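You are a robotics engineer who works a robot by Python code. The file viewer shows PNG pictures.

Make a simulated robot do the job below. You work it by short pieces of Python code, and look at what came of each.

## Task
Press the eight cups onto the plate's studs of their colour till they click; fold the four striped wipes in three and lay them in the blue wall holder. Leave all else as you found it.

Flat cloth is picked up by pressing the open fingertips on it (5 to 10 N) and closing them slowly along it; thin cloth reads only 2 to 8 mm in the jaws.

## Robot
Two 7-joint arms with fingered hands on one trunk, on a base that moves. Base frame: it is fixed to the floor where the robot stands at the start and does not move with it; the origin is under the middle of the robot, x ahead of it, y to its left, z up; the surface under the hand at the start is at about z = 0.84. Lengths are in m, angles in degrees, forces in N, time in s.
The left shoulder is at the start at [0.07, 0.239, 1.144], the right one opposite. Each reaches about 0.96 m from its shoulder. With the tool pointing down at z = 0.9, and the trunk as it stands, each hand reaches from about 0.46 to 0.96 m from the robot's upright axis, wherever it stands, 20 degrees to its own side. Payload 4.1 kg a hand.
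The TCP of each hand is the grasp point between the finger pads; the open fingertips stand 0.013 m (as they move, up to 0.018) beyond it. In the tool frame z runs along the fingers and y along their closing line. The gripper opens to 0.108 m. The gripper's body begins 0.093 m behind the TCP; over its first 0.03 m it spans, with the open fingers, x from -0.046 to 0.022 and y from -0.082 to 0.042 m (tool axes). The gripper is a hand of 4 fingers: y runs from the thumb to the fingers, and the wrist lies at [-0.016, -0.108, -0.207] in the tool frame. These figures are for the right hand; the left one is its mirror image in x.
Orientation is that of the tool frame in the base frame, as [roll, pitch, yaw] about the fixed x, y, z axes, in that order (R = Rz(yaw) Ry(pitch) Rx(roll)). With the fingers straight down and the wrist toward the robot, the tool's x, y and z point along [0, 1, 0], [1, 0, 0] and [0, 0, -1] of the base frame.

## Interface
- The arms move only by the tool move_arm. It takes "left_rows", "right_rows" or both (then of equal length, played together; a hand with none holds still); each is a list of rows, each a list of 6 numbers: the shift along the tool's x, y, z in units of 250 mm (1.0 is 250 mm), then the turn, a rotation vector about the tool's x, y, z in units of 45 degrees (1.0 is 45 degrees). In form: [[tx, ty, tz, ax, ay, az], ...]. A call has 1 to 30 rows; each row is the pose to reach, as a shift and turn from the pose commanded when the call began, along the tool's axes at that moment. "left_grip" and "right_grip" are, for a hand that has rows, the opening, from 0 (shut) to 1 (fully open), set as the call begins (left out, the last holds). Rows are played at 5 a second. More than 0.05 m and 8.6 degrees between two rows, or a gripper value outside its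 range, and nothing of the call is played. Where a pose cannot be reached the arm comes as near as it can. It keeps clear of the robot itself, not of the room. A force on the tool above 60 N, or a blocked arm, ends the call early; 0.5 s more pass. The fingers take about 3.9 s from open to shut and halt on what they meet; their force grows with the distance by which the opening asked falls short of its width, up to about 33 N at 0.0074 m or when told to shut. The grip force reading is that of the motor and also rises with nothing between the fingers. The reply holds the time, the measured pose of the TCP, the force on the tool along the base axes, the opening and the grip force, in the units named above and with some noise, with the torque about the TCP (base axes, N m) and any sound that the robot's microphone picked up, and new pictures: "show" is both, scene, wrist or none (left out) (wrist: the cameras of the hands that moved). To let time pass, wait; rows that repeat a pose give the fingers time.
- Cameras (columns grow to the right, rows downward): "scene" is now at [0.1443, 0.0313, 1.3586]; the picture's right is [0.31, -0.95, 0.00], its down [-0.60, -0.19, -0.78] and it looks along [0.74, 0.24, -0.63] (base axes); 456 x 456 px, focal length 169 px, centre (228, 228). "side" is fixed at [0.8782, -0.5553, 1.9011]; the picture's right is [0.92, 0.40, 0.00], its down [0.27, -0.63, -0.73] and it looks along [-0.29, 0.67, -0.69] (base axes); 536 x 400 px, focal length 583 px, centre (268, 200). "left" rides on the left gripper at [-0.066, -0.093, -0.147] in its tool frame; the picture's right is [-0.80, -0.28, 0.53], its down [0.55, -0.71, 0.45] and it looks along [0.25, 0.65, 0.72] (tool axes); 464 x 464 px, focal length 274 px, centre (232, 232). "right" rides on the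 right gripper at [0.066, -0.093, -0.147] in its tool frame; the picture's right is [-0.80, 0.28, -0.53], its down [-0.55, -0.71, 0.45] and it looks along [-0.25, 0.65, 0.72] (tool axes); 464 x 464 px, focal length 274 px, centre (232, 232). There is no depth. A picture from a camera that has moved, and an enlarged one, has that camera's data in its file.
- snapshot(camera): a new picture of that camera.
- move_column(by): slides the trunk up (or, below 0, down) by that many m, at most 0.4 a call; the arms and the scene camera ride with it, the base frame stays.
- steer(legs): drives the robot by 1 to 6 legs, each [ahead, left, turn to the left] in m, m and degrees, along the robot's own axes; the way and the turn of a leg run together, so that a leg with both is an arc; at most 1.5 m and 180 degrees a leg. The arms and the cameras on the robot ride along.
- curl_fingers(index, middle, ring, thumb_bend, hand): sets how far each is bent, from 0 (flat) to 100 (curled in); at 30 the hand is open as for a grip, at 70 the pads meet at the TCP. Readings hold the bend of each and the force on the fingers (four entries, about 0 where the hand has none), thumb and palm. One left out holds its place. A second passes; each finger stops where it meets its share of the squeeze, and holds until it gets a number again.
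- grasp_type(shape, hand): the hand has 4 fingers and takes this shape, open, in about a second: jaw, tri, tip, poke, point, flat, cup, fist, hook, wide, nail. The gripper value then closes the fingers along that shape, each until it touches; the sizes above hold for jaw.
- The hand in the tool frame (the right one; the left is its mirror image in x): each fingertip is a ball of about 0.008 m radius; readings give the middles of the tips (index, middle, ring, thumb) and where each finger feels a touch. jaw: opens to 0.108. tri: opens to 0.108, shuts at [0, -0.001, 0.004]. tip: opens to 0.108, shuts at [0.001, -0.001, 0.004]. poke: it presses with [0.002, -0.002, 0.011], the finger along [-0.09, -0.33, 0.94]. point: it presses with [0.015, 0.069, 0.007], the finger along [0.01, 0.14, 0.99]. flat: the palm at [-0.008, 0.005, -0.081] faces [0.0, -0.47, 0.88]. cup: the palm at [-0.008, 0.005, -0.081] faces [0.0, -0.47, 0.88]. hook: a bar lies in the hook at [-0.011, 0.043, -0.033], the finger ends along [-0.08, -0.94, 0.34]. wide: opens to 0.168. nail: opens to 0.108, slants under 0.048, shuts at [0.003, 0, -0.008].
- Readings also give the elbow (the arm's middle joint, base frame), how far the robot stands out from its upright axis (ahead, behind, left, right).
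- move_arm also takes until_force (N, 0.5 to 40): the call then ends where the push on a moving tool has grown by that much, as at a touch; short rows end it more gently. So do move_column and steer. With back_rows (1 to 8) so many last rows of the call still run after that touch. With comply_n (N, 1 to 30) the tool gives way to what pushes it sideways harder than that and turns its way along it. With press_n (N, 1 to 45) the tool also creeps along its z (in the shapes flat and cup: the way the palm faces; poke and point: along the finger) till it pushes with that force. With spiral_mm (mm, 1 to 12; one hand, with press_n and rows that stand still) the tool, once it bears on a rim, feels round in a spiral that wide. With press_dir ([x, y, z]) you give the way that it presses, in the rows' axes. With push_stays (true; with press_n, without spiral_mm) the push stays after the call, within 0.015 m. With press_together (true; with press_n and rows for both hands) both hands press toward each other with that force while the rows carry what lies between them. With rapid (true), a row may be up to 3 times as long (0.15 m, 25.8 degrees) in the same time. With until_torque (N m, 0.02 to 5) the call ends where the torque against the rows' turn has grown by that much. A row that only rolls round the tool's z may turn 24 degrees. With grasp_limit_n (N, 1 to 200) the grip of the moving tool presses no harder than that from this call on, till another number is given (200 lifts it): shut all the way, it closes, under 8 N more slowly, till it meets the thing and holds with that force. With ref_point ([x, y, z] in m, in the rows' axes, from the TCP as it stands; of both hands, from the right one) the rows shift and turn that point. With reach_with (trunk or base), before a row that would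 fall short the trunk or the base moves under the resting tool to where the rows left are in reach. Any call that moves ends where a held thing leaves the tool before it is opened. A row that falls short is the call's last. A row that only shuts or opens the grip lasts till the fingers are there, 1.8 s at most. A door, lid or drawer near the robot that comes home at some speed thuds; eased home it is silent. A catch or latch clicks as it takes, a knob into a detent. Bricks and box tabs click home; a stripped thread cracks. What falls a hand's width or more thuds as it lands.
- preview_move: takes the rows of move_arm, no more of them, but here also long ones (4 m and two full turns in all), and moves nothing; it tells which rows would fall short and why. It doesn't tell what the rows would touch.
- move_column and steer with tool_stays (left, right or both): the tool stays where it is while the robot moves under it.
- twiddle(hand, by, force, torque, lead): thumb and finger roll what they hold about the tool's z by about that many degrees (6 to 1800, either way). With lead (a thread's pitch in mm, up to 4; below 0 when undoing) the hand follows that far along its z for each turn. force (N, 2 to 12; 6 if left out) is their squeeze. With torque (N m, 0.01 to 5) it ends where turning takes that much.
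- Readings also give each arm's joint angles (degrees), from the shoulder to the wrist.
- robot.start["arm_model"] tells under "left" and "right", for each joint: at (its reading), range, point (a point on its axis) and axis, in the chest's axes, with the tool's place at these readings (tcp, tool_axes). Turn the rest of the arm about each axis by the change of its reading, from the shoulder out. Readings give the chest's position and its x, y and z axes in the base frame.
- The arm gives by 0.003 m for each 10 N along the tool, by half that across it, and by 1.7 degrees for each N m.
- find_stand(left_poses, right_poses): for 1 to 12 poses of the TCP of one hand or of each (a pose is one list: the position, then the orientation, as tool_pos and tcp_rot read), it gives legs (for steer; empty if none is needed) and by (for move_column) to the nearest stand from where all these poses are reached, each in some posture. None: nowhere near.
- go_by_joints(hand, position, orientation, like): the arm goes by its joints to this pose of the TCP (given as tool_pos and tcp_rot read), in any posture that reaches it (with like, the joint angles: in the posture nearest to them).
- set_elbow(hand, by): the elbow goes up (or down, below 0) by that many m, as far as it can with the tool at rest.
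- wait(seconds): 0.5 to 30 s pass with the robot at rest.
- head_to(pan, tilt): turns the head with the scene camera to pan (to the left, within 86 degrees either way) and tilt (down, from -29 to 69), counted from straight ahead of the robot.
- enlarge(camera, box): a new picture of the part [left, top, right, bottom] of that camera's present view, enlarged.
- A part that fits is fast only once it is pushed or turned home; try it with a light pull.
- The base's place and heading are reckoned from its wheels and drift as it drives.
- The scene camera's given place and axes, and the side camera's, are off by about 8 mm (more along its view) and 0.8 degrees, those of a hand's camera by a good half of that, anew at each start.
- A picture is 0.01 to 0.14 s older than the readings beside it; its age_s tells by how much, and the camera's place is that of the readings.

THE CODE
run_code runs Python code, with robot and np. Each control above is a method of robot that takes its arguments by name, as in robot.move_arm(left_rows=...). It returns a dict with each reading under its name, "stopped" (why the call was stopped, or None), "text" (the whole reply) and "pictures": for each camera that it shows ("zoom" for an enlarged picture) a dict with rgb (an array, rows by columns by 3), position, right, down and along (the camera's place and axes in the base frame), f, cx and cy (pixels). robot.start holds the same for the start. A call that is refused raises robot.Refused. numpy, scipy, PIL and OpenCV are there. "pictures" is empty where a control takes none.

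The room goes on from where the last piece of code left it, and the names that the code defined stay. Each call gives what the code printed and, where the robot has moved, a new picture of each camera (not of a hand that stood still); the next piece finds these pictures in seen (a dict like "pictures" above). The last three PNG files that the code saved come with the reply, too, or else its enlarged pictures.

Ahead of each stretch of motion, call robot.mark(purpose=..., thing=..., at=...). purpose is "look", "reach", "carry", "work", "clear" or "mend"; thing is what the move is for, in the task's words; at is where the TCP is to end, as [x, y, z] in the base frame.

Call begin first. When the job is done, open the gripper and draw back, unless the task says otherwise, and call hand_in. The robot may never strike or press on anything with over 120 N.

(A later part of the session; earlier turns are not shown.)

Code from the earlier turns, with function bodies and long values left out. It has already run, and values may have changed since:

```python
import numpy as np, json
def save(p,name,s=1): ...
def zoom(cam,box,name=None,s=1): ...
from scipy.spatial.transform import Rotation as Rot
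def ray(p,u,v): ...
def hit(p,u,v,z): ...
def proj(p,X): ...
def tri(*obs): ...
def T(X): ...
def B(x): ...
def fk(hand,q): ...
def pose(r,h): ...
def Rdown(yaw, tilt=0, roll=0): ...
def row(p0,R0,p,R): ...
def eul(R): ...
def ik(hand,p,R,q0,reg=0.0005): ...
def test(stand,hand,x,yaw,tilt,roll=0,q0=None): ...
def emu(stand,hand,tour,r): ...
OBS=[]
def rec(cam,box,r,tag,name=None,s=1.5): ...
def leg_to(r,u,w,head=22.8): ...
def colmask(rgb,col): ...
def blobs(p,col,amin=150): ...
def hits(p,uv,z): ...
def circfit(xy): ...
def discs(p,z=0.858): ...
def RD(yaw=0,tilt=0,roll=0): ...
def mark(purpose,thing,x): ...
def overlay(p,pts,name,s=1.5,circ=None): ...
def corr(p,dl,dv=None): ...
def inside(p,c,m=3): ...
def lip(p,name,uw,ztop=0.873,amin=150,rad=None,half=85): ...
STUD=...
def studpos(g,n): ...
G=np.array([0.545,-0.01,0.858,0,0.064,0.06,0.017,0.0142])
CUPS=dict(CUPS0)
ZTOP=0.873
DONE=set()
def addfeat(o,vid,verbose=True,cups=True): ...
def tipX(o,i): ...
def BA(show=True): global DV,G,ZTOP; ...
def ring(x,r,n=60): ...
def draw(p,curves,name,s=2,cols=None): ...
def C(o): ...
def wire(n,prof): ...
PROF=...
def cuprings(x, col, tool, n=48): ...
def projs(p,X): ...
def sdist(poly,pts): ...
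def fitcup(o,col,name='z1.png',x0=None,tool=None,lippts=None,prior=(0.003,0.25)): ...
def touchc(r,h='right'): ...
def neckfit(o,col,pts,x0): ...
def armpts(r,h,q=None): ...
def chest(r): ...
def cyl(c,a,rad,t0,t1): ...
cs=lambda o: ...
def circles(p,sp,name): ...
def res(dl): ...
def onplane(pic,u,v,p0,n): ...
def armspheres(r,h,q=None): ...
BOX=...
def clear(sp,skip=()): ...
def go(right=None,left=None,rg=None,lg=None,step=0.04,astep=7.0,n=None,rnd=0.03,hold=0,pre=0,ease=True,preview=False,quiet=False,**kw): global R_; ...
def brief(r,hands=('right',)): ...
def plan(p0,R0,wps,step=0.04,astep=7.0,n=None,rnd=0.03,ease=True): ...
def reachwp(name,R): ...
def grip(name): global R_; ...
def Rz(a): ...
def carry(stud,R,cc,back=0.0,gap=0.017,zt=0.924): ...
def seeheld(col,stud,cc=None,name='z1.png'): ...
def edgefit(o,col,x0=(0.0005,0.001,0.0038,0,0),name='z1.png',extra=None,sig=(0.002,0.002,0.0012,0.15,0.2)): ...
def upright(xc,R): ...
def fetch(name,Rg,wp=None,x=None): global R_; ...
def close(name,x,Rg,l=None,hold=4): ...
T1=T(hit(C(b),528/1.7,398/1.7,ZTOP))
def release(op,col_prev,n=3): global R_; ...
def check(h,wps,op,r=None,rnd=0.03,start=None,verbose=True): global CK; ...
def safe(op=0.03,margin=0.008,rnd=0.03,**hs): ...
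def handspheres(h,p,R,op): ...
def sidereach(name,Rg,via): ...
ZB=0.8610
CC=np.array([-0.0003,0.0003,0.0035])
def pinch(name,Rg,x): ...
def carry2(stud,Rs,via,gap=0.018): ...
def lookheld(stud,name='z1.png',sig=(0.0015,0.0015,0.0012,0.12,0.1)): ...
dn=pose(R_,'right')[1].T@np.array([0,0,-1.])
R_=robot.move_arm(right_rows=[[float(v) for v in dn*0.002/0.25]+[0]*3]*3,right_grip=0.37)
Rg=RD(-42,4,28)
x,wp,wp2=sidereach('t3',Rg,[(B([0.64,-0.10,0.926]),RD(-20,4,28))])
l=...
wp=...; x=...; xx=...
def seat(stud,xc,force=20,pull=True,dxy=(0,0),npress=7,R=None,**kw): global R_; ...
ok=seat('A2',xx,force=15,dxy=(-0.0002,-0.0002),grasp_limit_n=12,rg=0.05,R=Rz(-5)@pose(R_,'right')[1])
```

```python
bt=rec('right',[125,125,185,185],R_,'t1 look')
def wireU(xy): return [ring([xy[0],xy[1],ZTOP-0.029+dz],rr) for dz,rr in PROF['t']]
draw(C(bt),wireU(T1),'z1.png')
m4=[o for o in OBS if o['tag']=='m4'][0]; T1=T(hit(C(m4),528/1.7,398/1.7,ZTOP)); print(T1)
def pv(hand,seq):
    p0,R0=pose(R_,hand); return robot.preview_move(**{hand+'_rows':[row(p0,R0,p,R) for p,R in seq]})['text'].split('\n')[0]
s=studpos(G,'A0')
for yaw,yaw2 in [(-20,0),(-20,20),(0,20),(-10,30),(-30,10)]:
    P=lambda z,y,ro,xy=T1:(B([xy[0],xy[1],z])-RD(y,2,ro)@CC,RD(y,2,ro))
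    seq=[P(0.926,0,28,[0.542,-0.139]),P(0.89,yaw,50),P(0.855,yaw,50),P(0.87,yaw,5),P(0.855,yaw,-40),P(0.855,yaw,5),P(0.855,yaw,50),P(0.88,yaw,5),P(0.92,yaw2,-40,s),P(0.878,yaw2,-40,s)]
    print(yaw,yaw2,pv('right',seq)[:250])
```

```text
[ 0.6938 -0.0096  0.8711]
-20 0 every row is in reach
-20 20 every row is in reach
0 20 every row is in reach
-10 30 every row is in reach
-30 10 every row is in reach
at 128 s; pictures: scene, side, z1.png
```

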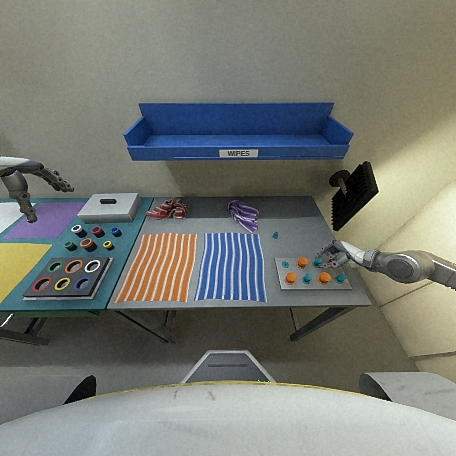

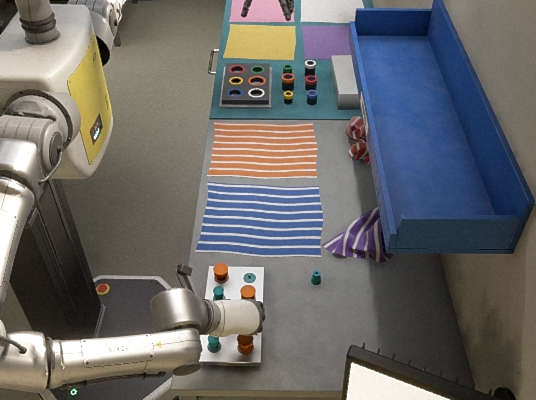

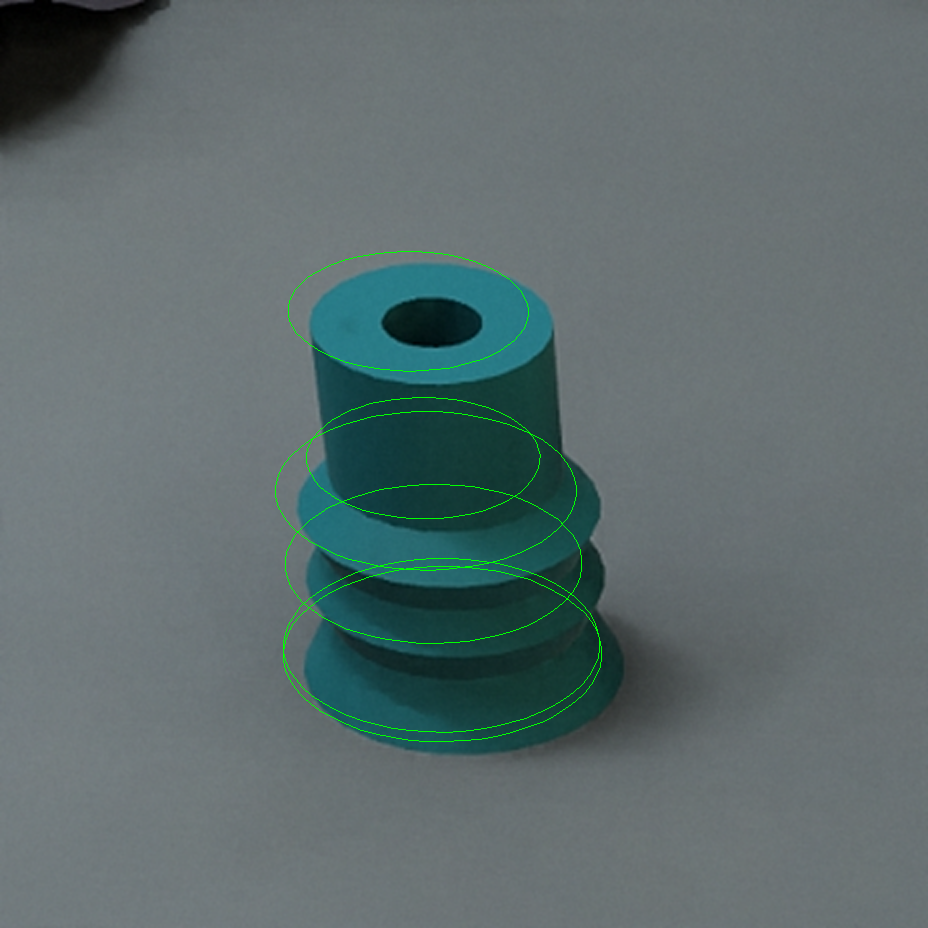

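```python
BOX['cups']=([0.458,-0.216,0.84],[0.562,0.004,0.891])
def clear(sp,skip=()):
    best=(9,None)
    for X,rr in sp:
        x=T(X)
        for n,(lo,hi) in BOX.items():
            if n in skip or (n=='cups' and rr<0.015): continue
            d=np.linalg.norm(np.maximum(np.maximum(np.array(lo)-x,x-np.array(hi)),0))-rr
            if d<best[0]: best=(round(float(d),4),n)
    return best
ZT=ZTOP-0.029
T1=np.array([0.693,-0.0105])
YW=-8
def PP(z,ro,xy=None,y=None,t=2):
    xy=T1 if xy is None else xy; R=RD(YW if y is None else y,t,ro); return (B([xy[0],xy[1],z])-R@CC,R)
p0,R0=pose(R_,'right'); p=T(p0)
wp=[(B(p+[0,0,0.04]),R0,0.022),PP(0.915,45,[0.65,-0.09]),PP(ZT+0.022,50,T1+[-0.008,-0.055]),PP(ZT+0.0145,50,T1+[-0.004,-0.028])+(0.018,)]
check('right',wp[:1],0.04); st=CK
print(check('right',wp[1:]+[PP(ZT+0.0125,50)],0.04,start=st)); st=CK
print(check('right',[PP(ZT+0.025,5),PP(ZT+0.0125,-40)],0.02,start=st)); st=CK
print(check('right',[PP(ZT+0.0125,5),PP(ZT+0.0125,50)],0.04,start=st)); st=CK
print(check('right',[PP(ZT+0.05,20),PP(0.915,-40,s[:2],10),PP(0.877,-40,s[:2],10)],0.02,start=st))
```

```text
right arm (0.1284, 'cups', [0.542, -0.14, 0.895]) hand (0.025, 'cups', [0.542, -0.14, 0.895]) ikerr 0.0 q [  -5.   87.  -21.  114.  -92.   21. -155.]
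right arm (0.0023, 'cups', [0.69, -0.032, 0.859]) hand (0.0254, 'cups', [0.69, -0.032, 0.859]) ikerr 0.0 q [  17.   53.  -32.   90.  -93.   23. -155.]
0.0023
right arm (0.0376, 'cups', [0.692, -0.013, 0.859]) hand (0.0386, 'cups', [0.692, -0.013, 0.859]) ikerr 0.0 q [  59.   37.  -69.   96. -162.  108. -124.]
0.0376
right arm (0.0029, 'cups', [0.692, -0.013, 0.857]) hand (0.0255, 'cups', [0.692, -0.013, 0.857]) ikerr 0.0 q [  21.   58.  -42.   90.  -88.   16. -155.]
0.0029
right arm (0.0497, 'cups', [0.692, -0.013, 0.865]) hand (0.0171, 'cups', [0.541, -0.013, 0.879]) ikerr 0.0 q [  70.   45.  -94.  130. -155.  112. -103.]
0.0171
at 128 s; pictures: none, as the robot has not moved
```

```python
for YW,ro in [(5,46),(12,46),(20,46)]:
    print('---',YW,ro)
    d=np.array([np.sin(np.radians(YW)),-np.cos(np.radians(YW))])
    wp=[(B(p+[0,0,0.04]),R0,0.022),PP(0.915,40,[0.66,-0.09]),PP(ZT+0.022,ro,T1+d*0.055),PP(ZT+0.0145,ro,T1+d*0.028)+(0.018,)]
    check('right',wp[:1],0.04,verbose=False); st=CK
    check('right',wp[1:]+[PP(ZT+0.0125,ro)],0.04,start=st); st=CK
    check('right',[PP(ZT+0.025,0),PP(ZT+0.0125,ro-90)],0.02,start=st); st=CK
    check('right',[PP(ZT+0.0125,0),PP(ZT+0.0125,ro)],0.04,start=st); st=CK
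    check('right',[PP(ZT+0.05,20),PP(0.915,ro-90,s[:2],25),PP(0.877,ro-90,s[:2],25)],0.02,start=st)
    seq=[w[:2] for w in wp]+[PP(ZT+0.0125,ro),PP(ZT+0.025,0),PP(ZT+0.0125,ro-90),PP(ZT+0.0125,0),PP(ZT+0.0125,ro),PP(ZT+0.05,20),PP(0.915,ro-90,s[:2],25),PP(0.877,ro-90,s[:2],25)]
    print(pv('right',seq)[:300])
```

```text
--- 5 46
right arm (0.0193, 'cups', [0.693, -0.013, 0.857]) hand (0.0468, 'cups', [0.594, -0.119, 0.92]) ikerr 0.0072 q [  18.   49.  -26.   85.  -90.   38. -170.]
right arm (0.0322, 'cups', [0.693, -0.013, 0.859]) hand (0.0607, 'cups', [0.693, -0.013, 0.859]) ikerr 0.0 q [  63.   40.  -78.  102. -162.  101. -126.]
right arm (0.0193, 'cups', [0.693, -0.013, 0.857]) hand (0.0513, 'cups', [0.693, -0.013, 0.857]) ikerr 0.0035 q [  18.   49.  -26.   85.  -90.   38. -170.]
right arm (0.0406, 'cups', [0.693, -0.013, 0.866]) hand (0.0149, 'cups', [0.541, -0.014, 0.879]) ikerr 0.0 q [  78.   44. -107.  135. -162.  106. -104.]
right hand would fall short: row 2, 3, 4, 5, 9 (row 2: joint 7 at its end (1 is at the shoulder); short by 0.005 m and 1.0 degrees; another posture of the arm reaches the last pose; with reach_with the robot looks for a place from which the rows are in reach)
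--- 12 46
right arm (0.0354, 'cups', [0.693, -0.013, 0.857]) hand (0.0469, 'cups', [0.595, -0.118, 0.92]) ikerr 0.014 q [  21.   50.  -28.   85.  -90.   42. -170.]
right arm (0.0494, 'cups', [0.693, -0.013, 0.859]) hand (0.069, 'cups', [0.692, -0.008, 0.857]) ikerr 0.0061 q [  65.   43.  -82.  105. -162.   96. -126.]
right arm (0.0354, 'cups', [0.693, -0.013, 0.857]) hand (0.064, 'cups', [0.693, -0.013, 0.857]) ikerr 0.0097 q [  21.   50.  -28.   85.  -90.   42. -170.]
right arm (0.055, 'cups', [0.693, -0.013, 0.866]) hand (0.0149, 'cups', [0.541, -0.014, 0.879]) ikerr 0.0055 q [  78.   44. -107.  135. -162.  106. -104.]
right hand would fall short: row 2, 3, 4, 5, 6, 9, 10 (row 2: joint 7 at its end (1 is at the shoulder); short by 0.06 m and 8.0 degrees; another posture of the arm reaches the last pose; with reach_with the robot looks for a place from which the rows are in reach)
--- 20 46
right arm (0.0352, 'lamp', [0.705, -0.065, 0.872]) hand (0.0416, 'lamp', [0.705, -0.065, 0.872]) ikerr 0.022 q [  24.   51.  -30.   84.  -90.   46. -170.]
right arm (0.0612, 'lamp', [0.693, -0.013, 0.859]) hand (0.0621, 'cups', [0.692, -0.008, 0.857]) ikerr 0.0136 q [  69.   45.  -89.  109. -162.   89. -124.]
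right arm (0.0507, 'cups', [0.693, -0.013, 0.857]) hand (0.064, 'cups', [0.692, -0.008, 0.857]) ikerr 0.0172 q [  24.   51.  -30.   84.  -90.   46. -170.]
right arm (0.0597, 'lamp', [0.693, -0.013, 0.866]) hand (0.0149, 'cups', [0.541, -0.014, 0.879]) ikerr 0.0131 q [  78.   44. -107.  135. -162.  106. -104.]
right hand would fall short: row 2, 3, 4, 5, 6, 9, 10 (row 2: joint 7 at its end (1 is at the shoulder); short by 0.084 m and 16.0 degrees; another posture of the arm reaches the last pose; with reach_with the robot looks for a place from which the rows are in reach)
at 128 s; pictures: scene, side
```

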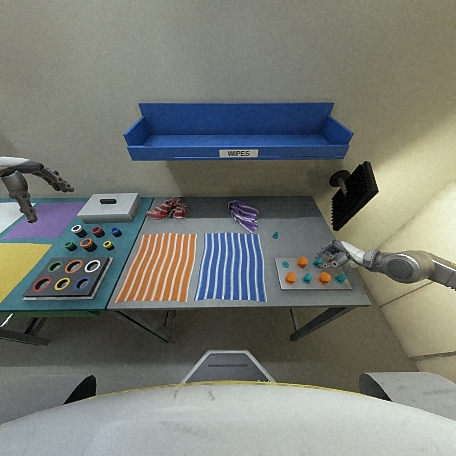

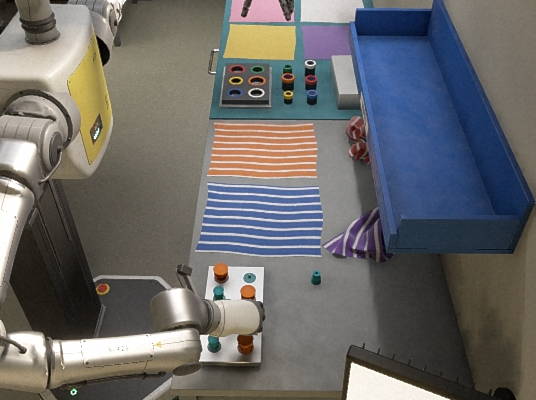

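```python
YW,ro=-3,42
d=np.array([np.sin(np.radians(YW)),-np.cos(np.radians(YW))])
def flipwp():
    p0,R0=pose(R_,'right'); p=T(p0)
    return [(B(p+[0,0,0.04]),R0,0.022),PP(0.915,38,[0.655,-0.09]),PP(ZT+0.024,ro,T1+d*0.055),PP(ZT+0.0145,ro,T1+d*0.028)+(0.018,)]
wp=flipwp()
cs_=[check('right',wp+[PP(ZT+0.0125,ro)],0.04)]; st=CK
cs_+=[check('right',[PP(ZT+0.025,0),PP(ZT+0.0125,ro-90)],0.02,start=st)]; st=CK
cs_+=[check('right',[PP(ZT+0.05,20),PP(0.915,ro-90,s[:2],25),PP(0.877,ro-90,s[:2],25)],0.02,start=st)]
seq=[w[:2] for w in wp]+[PP(ZT+0.0125,ro),PP(ZT+0.025,0),PP(ZT+0.0125,ro-90),PP(ZT+0.0125,0),PP(ZT+0.0125,ro),PP(ZT+0.05,20),PP(0.915,ro-90,s[:2],25),PP(0.877,ro-90,s[:2],25)]
t_=pv('right',seq); print(t_[:300])
if min(cs_)>0.01 and 'every row' in t_:
    mark('clear','teal cup',T(pose(R_,'right')[0]))
    dn=pose(R_,'right')[1].T@np.array([0,0,-1.])
    R_=robot.move_arm(right_rows=[[float(v) for v in dn*0.002/0.25]+[0]*3]*3,right_grip=0.37); brief(R_)
    mark('mend','teal cup',[*T1,ZT+0.015])
    r=go(right=flipwp())
    bt=rec('right',[130,210,250,330],R_,'t1 look2'); draw(C(bt),wireU(T1),'z1.png'); print(clear(armspheres(R_,'right')))
```

```text
right arm (0.0367, 'cups', [0.691, -0.032, 0.859]) hand (0.0308, 'cups', [0.542, -0.14, 0.901]) ikerr 0.0 q [  21.   55.  -34.   91. -100.   29. -152.]
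right arm (0.0658, 'cups', [0.693, -0.012, 0.859]) hand (0.0585, 'cups', [0.693, -0.012, 0.859]) ikerr 0.0 q [  63.   35.  -77.   95. -162.  109. -125.]
right arm (0.1157, 'cups', [0.541, -0.013, 0.879]) hand (0.0126, 'cups', [0.541, -0.013, 0.879]) ikerr 0.0 q [  78.   40. -109.  134. -162.  110. -103.]
every row is in reach
t=129.3 stopped=None
 right: T=[ 0.5414 -0.1386  0.8831] y=[0.999 0.002 0.051] z=[ 0.043  0.475 -0.879] F=[-0.6 -0.6  0.5] open=0.0288 gf=0.1 ff=[0.1, 0.0, 0.1, 0.0, 0.0, 0.0] q=[  -5.   82.  -24.  111.  -93.   20. -159.]
  [right_mean force]: [0.18, -1.01, -0.15]
t=132.0 stopped=None
 right: T=[ 0.6912 -0.0413  0.8588] y=[ 0.998 -0.059  0.031] z=[ 0.063  0.664 -0.745] F=[ 0.5 -1.2  0.7] open=0.0376 gf=0.1 ff=[0.1, 0.0, 0.1, 0.0, 0.0, 0.0] q=[  19.   58.  -33.   90.  -93.   28. -159.]
(0.0382, 'cups')
at 132 s; pictures: scene, right, side, z1.png
```

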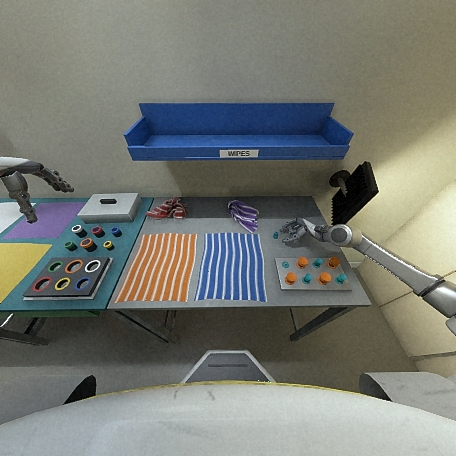

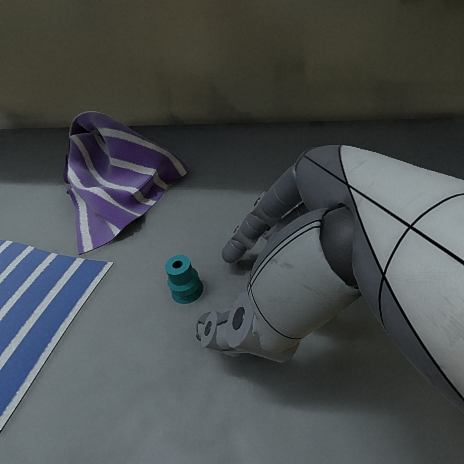

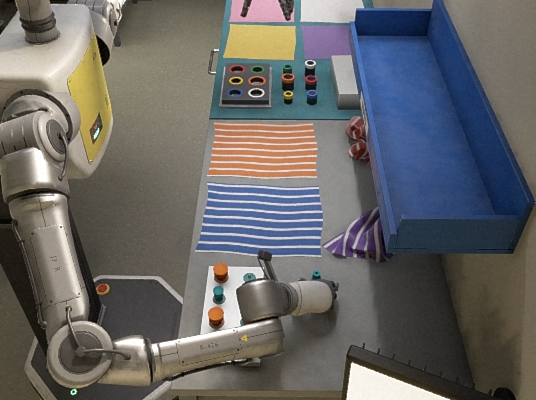

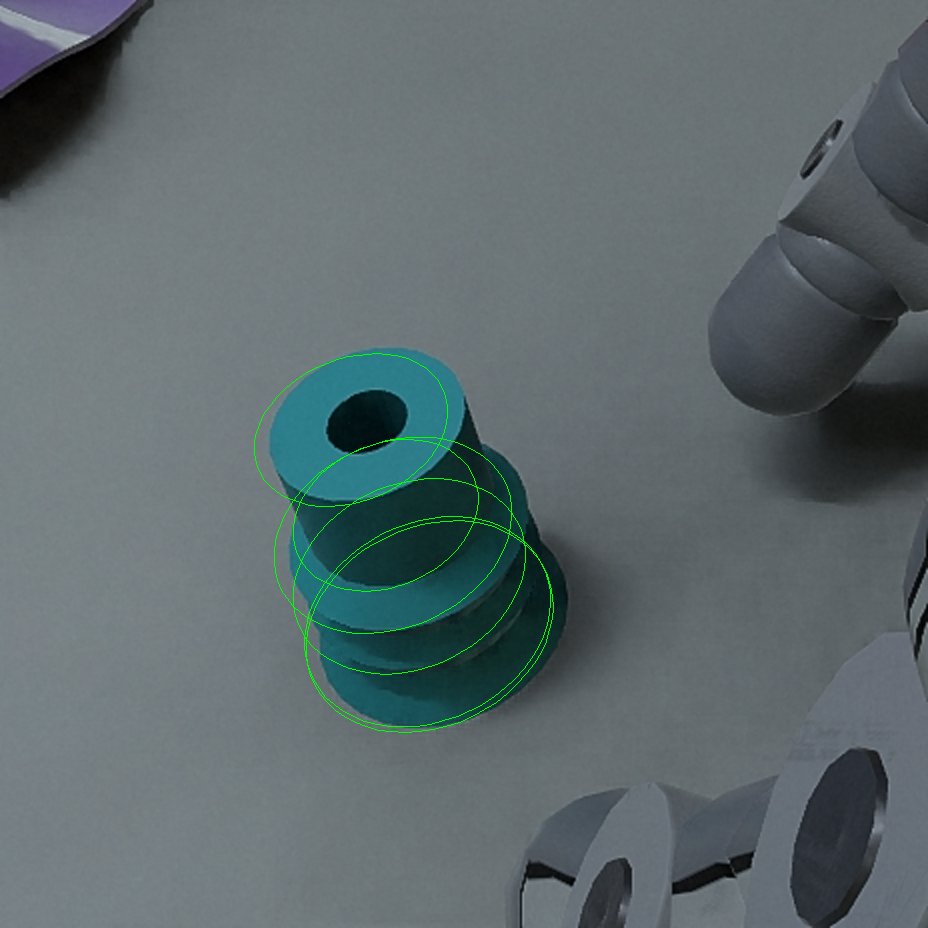

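```python
T1=T(hit(C(bt),367/2,423/2,ZTOP))[:2]; print(T1)
CC=np.array([0.0005,0.0,0.0037])
r=go(right=[PP(ZT+0.012,ro)],step=0.012,rg=0.33)
r=go(right=[PP(ZT+0.012,ro)],rg=0.05,n=1,hold=5,grasp_limit_n=8); print(r['right_fingertips'])
bt=rec('right',[170,240,270,340],R_,'t1 g'); draw(C(bt),wireU(T1),'z1.png')
zc=rec('scene',[255,210,305,260],R_,'t1 g scene'); draw(C(zc),wireU(T1),'z2.png')
```

```text
[ 0.6936 -0.0118]
t=133.1 stopped=None
 right: T=[ 0.6934 -0.0146  0.8567] y=[ 0.998 -0.053  0.039] z=[ 0.064  0.671 -0.739] F=[ 0.8 -3.7  1.3] open=0.0372 gf=0.0 ff=[0.0, 0.0, 0.1, 0.0, 0.0, 0.0] q=[  21.   56.  -35.   90.  -98.   28. -154.]
t=134.8 stopped=None
 right: T=[ 0.6935 -0.0145  0.8566] y=[ 0.998 -0.052  0.036] z=[ 0.062  0.665 -0.745] F=[ 1.2 -3.2  1.8] open=0.0152 gf=7.7 ff=[6.3, 0.0, 0.1, 0.0, 6.0, 0.1] q=[  21.   56.  -35.   91.  -99.   28. -153.]
  [right_mean force]: [2.39, -2.42, 1.71]
  [right_touch]: [[0.0014, 0.0079, 0.0051], None, None, [0.001, -0.0099, 0.0041]]
[[0.0002, 0.0131, 0.0037], [-0.0093, -0.0029, -0.059], [-0.0278, -0.0075, -0.0667], [-0.0001, -0.0166, 0.0035]]
at 135 s; pictures: scene, right, side, z1.png, z2.png
```

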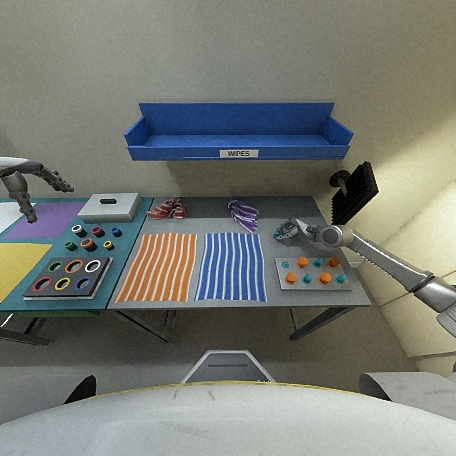

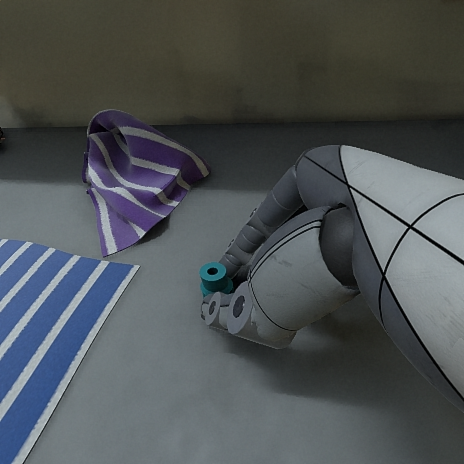

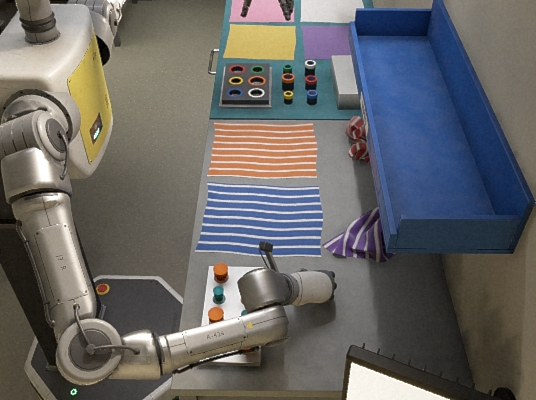

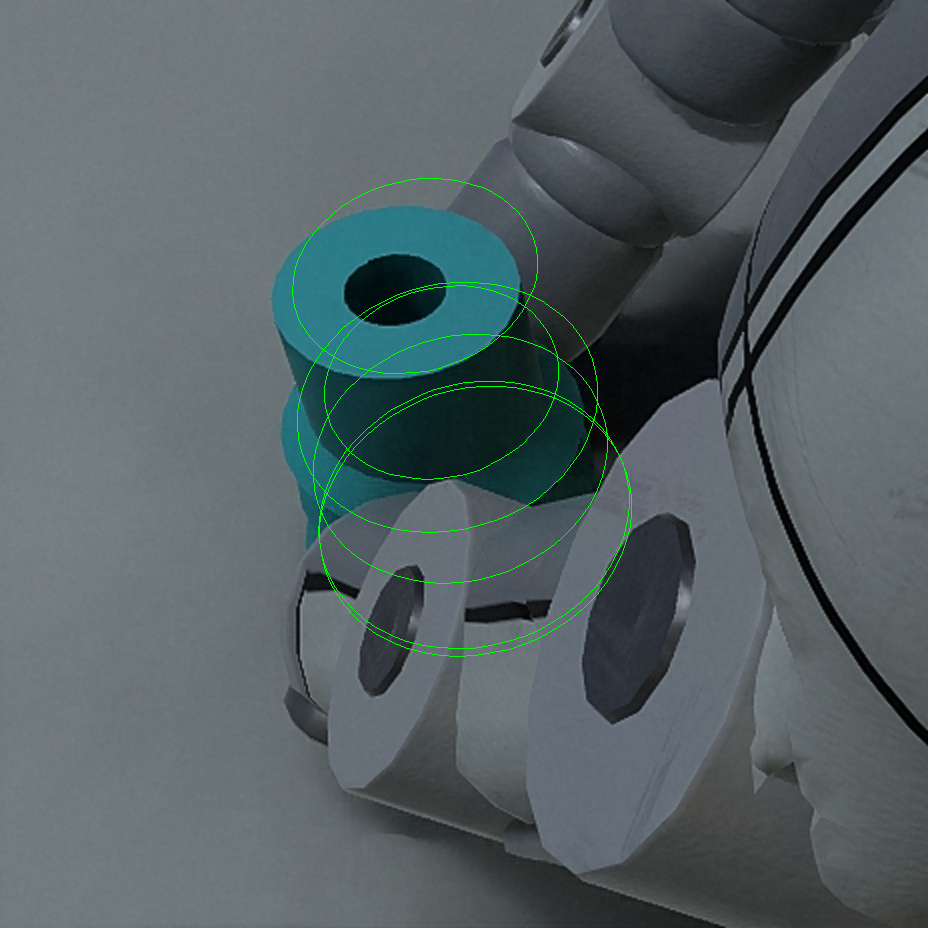

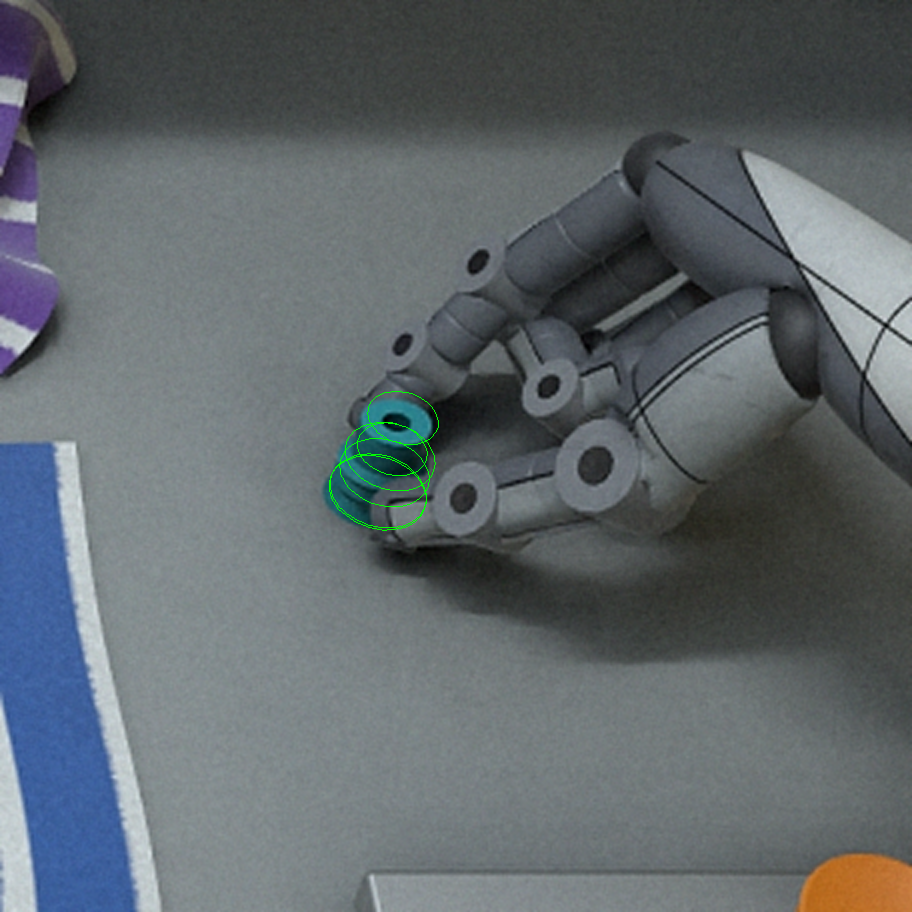

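```python
CC=np.array([0.0012,-0.001,0.0046])
mark('mend','teal cup',[*T1,ZT+0.015])
wp=[PP(ZT+0.024,ro-6),PP(ZT+0.027,0),PP(ZT+0.022,ro-86),PP(ZT+0.0132,ro-90)+(0.006,)]
if safe(right=wp,op=0.02,rnd=0.01):
    r=go(right=wp,astep=6.5,rnd=0.01,hold=1)
    p,R=pose(R_,'right'); print('cup centre',T(p+R@CC))
    zc=rec('scene',[255,210,305,260],R_,'t1 lie scene','z2.png',1.5)
    bt=rec('right',[170,240,270,340],R_,'t1 lie','z1.png',1.5)
    zs=rec('side',[285,255,345,300],R_,'t1 lie side','z3.png',1.5)
```

```text
right arm (0.077, 'cups', [0.694, -0.015, 0.868]) hand (0.0678, 'cups', [0.694, -0.015, 0.868]) ikerr 0.0 q [  63.   36.  -77.   95. -162.  108. -125.]
t=139.0 stopped=None
 right: T=[ 0.694  -0.0097  0.8593] y=[ 0.998 -0.051  0.033] z=[-0.016 -0.744 -0.668] F=[-1.9  2.   0.6] open=0.016 gf=7.8 ff=[6.2, 0.0, 0.0, 0.1, 5.9, 0.1] q=[  69.   36.  -84.   95. -156.  106. -119.]
  [right_touch]: [[0.0019, 0.0076, 0.0054], None, None, [0.001, -0.0101, 0.0037]]
cup centre [ 0.693  -0.0123  0.8553]
at 139 s; pictures: scene, right, side, z2.png, z1.png, z3.png
```

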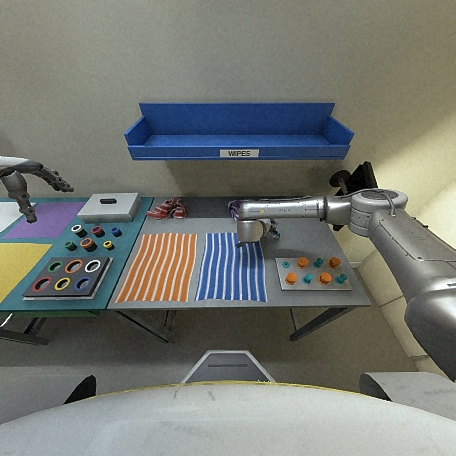

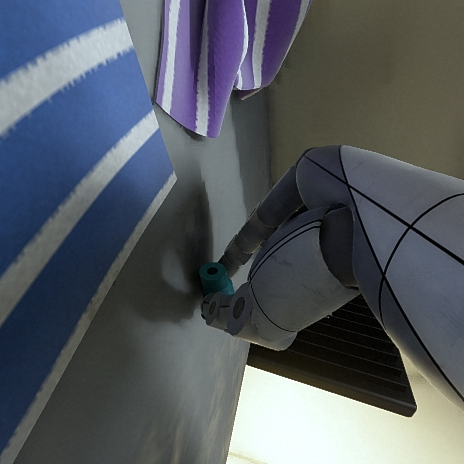

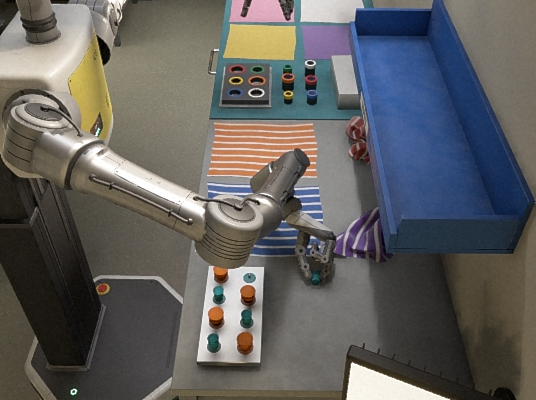

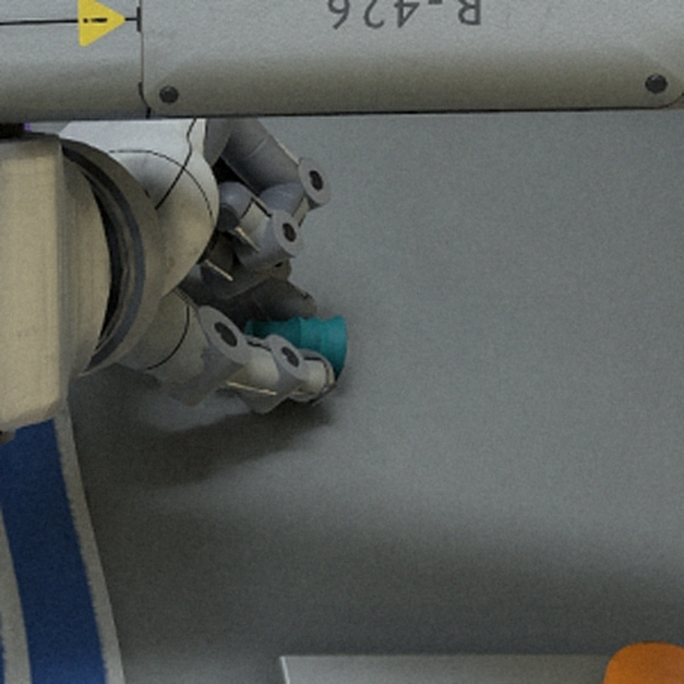

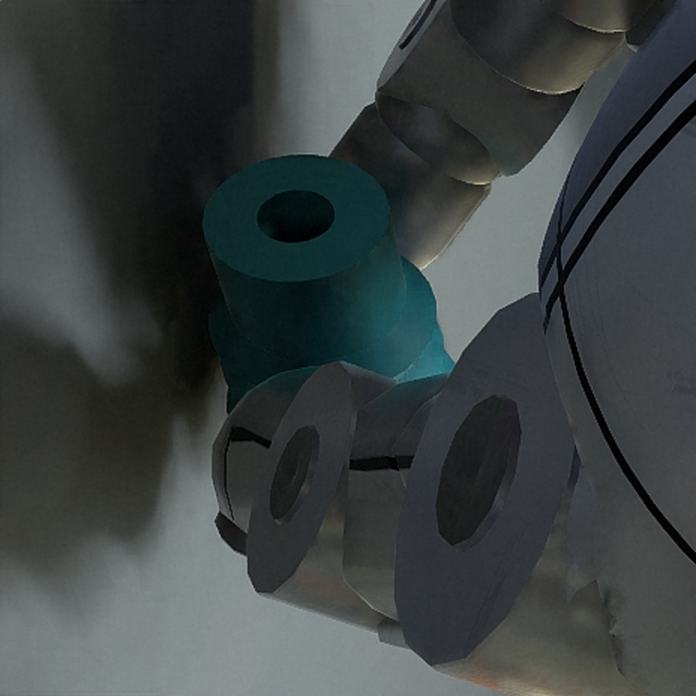

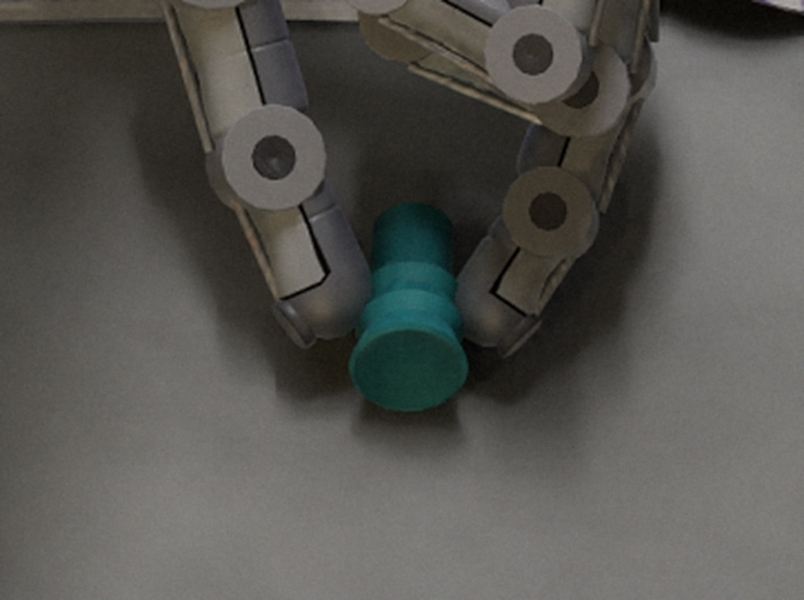

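```python
r=go(right=[PP(ZT+0.0122,ro-90)],n=1,hold=2,rg=0.29)
wp=[PP(ZT+0.0125,0),PP(ZT+0.0118,ro)]
r=go(right=wp,astep=7,rnd=0.01,hold=1); print(r['right_fingertips'])
bt=rec('right',[170,240,270,340],R_,'t1 lie2')
zc=rec('scene',[255,210,305,260],R_,'t1 lie2 scene')
zs=rec('side',[285,255,345,300],R_,'t1 lie2 side','z3.png',1.5)
p,R=pose(R_,'right'); axw=B([np.sin(np.radians(-YW)),np.cos(np.radians(YW)),0]); ax=R.T@axw
xl=np.r_[R.T@(B([*T1,ZT+0.0115])-p),ax[0]/ax[2],ax[1]/ax[2]]; print(xl)
draw(C(bt),cuprings(xl,'t',bt['tool']),'z1.png'); draw(C(zc),cuprings(xl,'t',bt['tool']),'z2.png')
```

```text
t=140.1 stopped=None
 right: T=[ 0.695  -0.0093  0.8576] y=[ 0.998 -0.051  0.033] z=[-0.016 -0.744 -0.668] F=[-0.6  2.7  0.4] open=0.0324 gf=0.0 ff=[0.0, 0.0, 0.1, 0.1, 0.0, 0.1] q=[  70.   36.  -86.   94. -155.  105. -118.]
  [right_mean force]: [-1.32, 2.05, 0.31]
t=144.3 stopped=None
 right: T=[ 0.6941 -0.0155  0.8566] y=[ 0.998 -0.051  0.034] z=[ 0.059  0.666 -0.744] F=[-0.2 -2.3  1. ] open=0.0312 gf=0.0 ff=[0.0, 0.0, 0.0, 0.0, 0.0, 0.0] q=[  61.   70.  -94.   92. -114.   -2. -107.]
[[0.0, 0.0242, 0.0041], [-0.0088, -0.0043, -0.0513], [-0.0269, -0.009, -0.0601], [-0.0017, -0.023, 0.0028]]
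[ 0.0008 -0.0008  0.0047  1.1133  0.0016]
at 144 s; pictures: scene, right, side, z3.png, z1.png, z2.png
```

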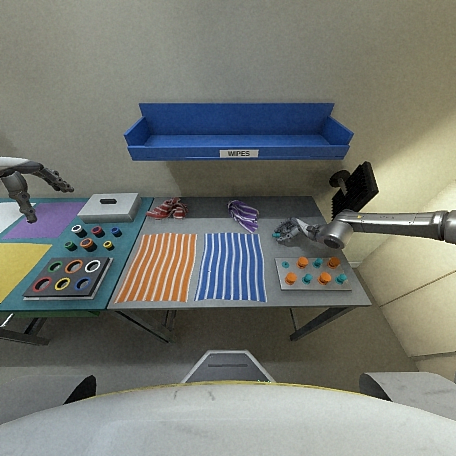

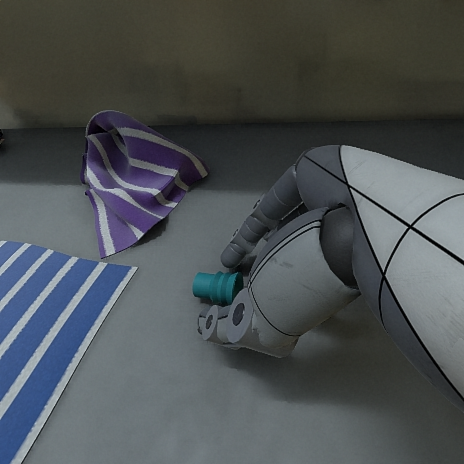

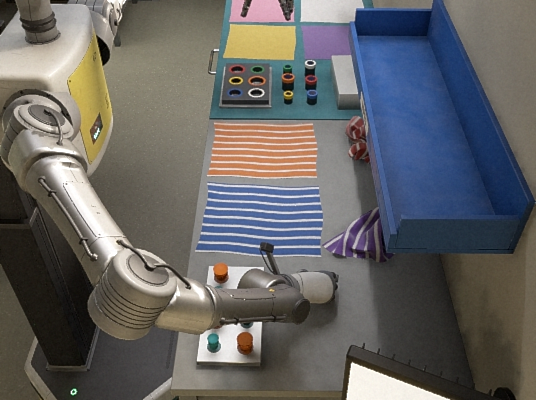

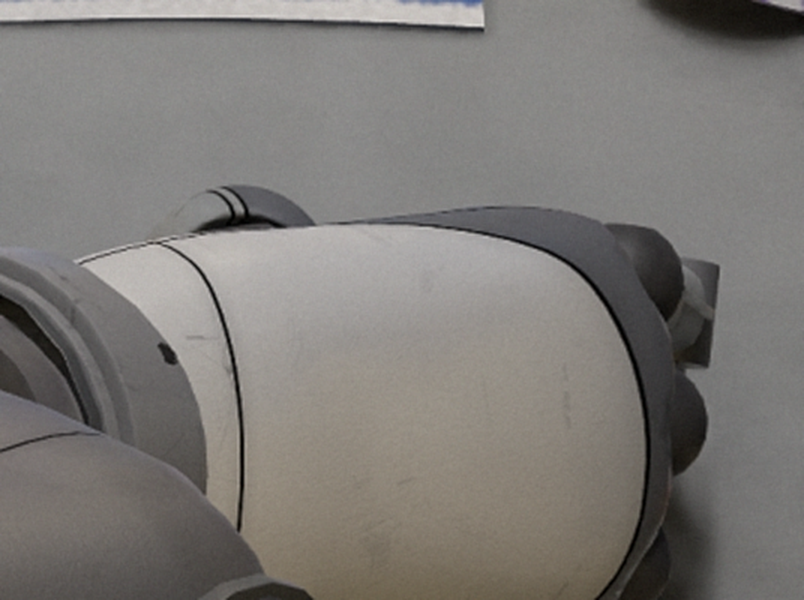

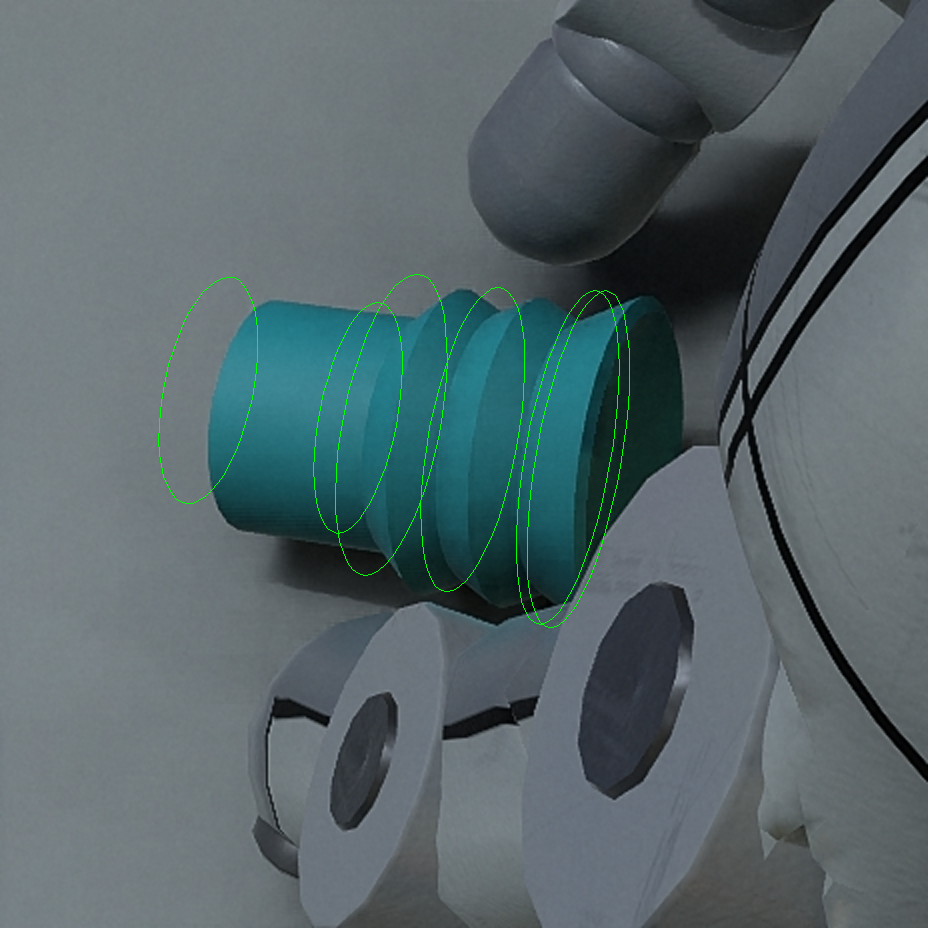

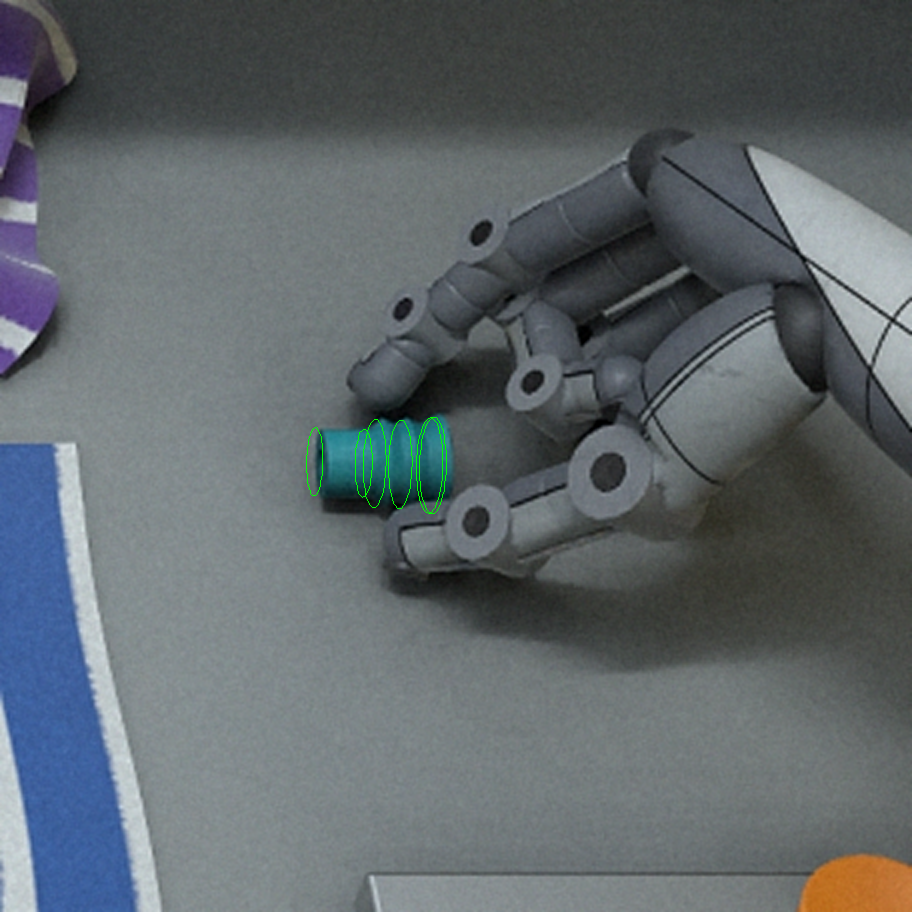

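```python
T1=T1+np.array([0.0,-0.003]); CC=np.array([0.0006,-0.0005,0.004])
r=go(right=[PP(ZT+0.0112,ro)],rg=0.05,n=1,hold=5,grasp_limit_n=8); print(r['right_fingertips'])
t=r.get('right_touch',[None]*4)
bt=rec('right',[170,240,270,340],R_,'t1 g2','z2.png',1.5)
zp=rec('scene',[270,240,320,290],R_,'plate again2')
for col,xx_,rad,e,c in discs(C(zp),G[2]):
    if np.linalg.norm(xx_[:2]-studpos(G,'A0')[:2])<0.01: print('A0',xx_,xx_-studpos(G,'A0'),rad)
s=studpos(G,'A0')
wp=[PP(ZT+0.024,ro-3),PP(0.90,0,[0.635,0.02],10),PP(0.915,ro-90,s[:2]+[0.005,0.012],25),PP(s[2]+0.018+0.019,ro-90,s[:2],25)+(0.012,)]
if t[0] is not None and t[3] is not None and safe(right=wp,op=0.02,rnd=0.015):
    mark('carry','teal cup',T(wp[-1][0]))
    r=go(right=wp,astep=7,rnd=0.015,hold=1)
    t=R_['right_touch']; c0=(np.array(t[0])+np.array(t[3]))/2; b,xx=seeheld('t','A0',cc=c0,name='z1.png'); print(xx)
    zs=rec('side',[220,250,280,295],R_,'t1 over side'); draw(C(zs),cuprings(xx,'t',b['tool'])+[ring(s,G[7])],'z3.png',cols=[(0,255,0)]*6+[(255,0,0)])
```

```text
t=146.0 stopped=None
 right: T=[ 0.6938 -0.0178  0.8561] y=[ 0.998 -0.051  0.035] z=[ 0.06   0.666 -0.743] F=[ 0.2 -1.2  0.1] open=0.0148 gf=7.9 ff=[6.4, 0.0, 0.1, 0.0, 6.5, 0.0] q=[  61.   70.  -94.   92. -115.   -2. -106.]
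  [right_mean force]: [0.62, -1.06, 0.5]
  [right_touch]: [[-0.0002, 0.0102, 0.0038], None, None, [-0.0006, -0.0089, 0.0032]]
[[-0.0002, 0.0146, 0.0039], [-0.01, -0.0048, -0.0599], [-0.0267, -0.006, -0.0689], [0.0001, -0.0151, 0.0022]]
A0 [ 0.5419 -0.0159  0.8595] [-0.0002 -0.0002  0.    ] 0.01446522961511874
right arm (0.0779, 'cups', [0.69, -0.015, 0.871]) hand (0.0331, 'cups', [0.541, -0.013, 0.9]) ikerr 0.0 q [  77.   44. -103.  137. -162.  111. -108.]
t=150.8 stopped=None
 right: T=[ 0.542  -0.0131  0.8989] y=[0.906 0.421 0.039] z=[ 0.336 -0.66  -0.672] F=[-1.8  0.8  1.3] open=0.016 gf=8.0 ff=[7.9, 0.0, 0.0, 0.0, 7.8, 0.0] q=[  78.   43. -105.  137. -161.  111. -106.]
  [right_touch]: [[0.0012, 0.0106, 0.0038], None, None, [-0.0019, -0.011, 0.0036]]
[-0.0004 -0.0002  0.0037  1.1008 -0.0577]
at 151 s; pictures: scene, right, side, z2.png, z1.png, z3.png
```

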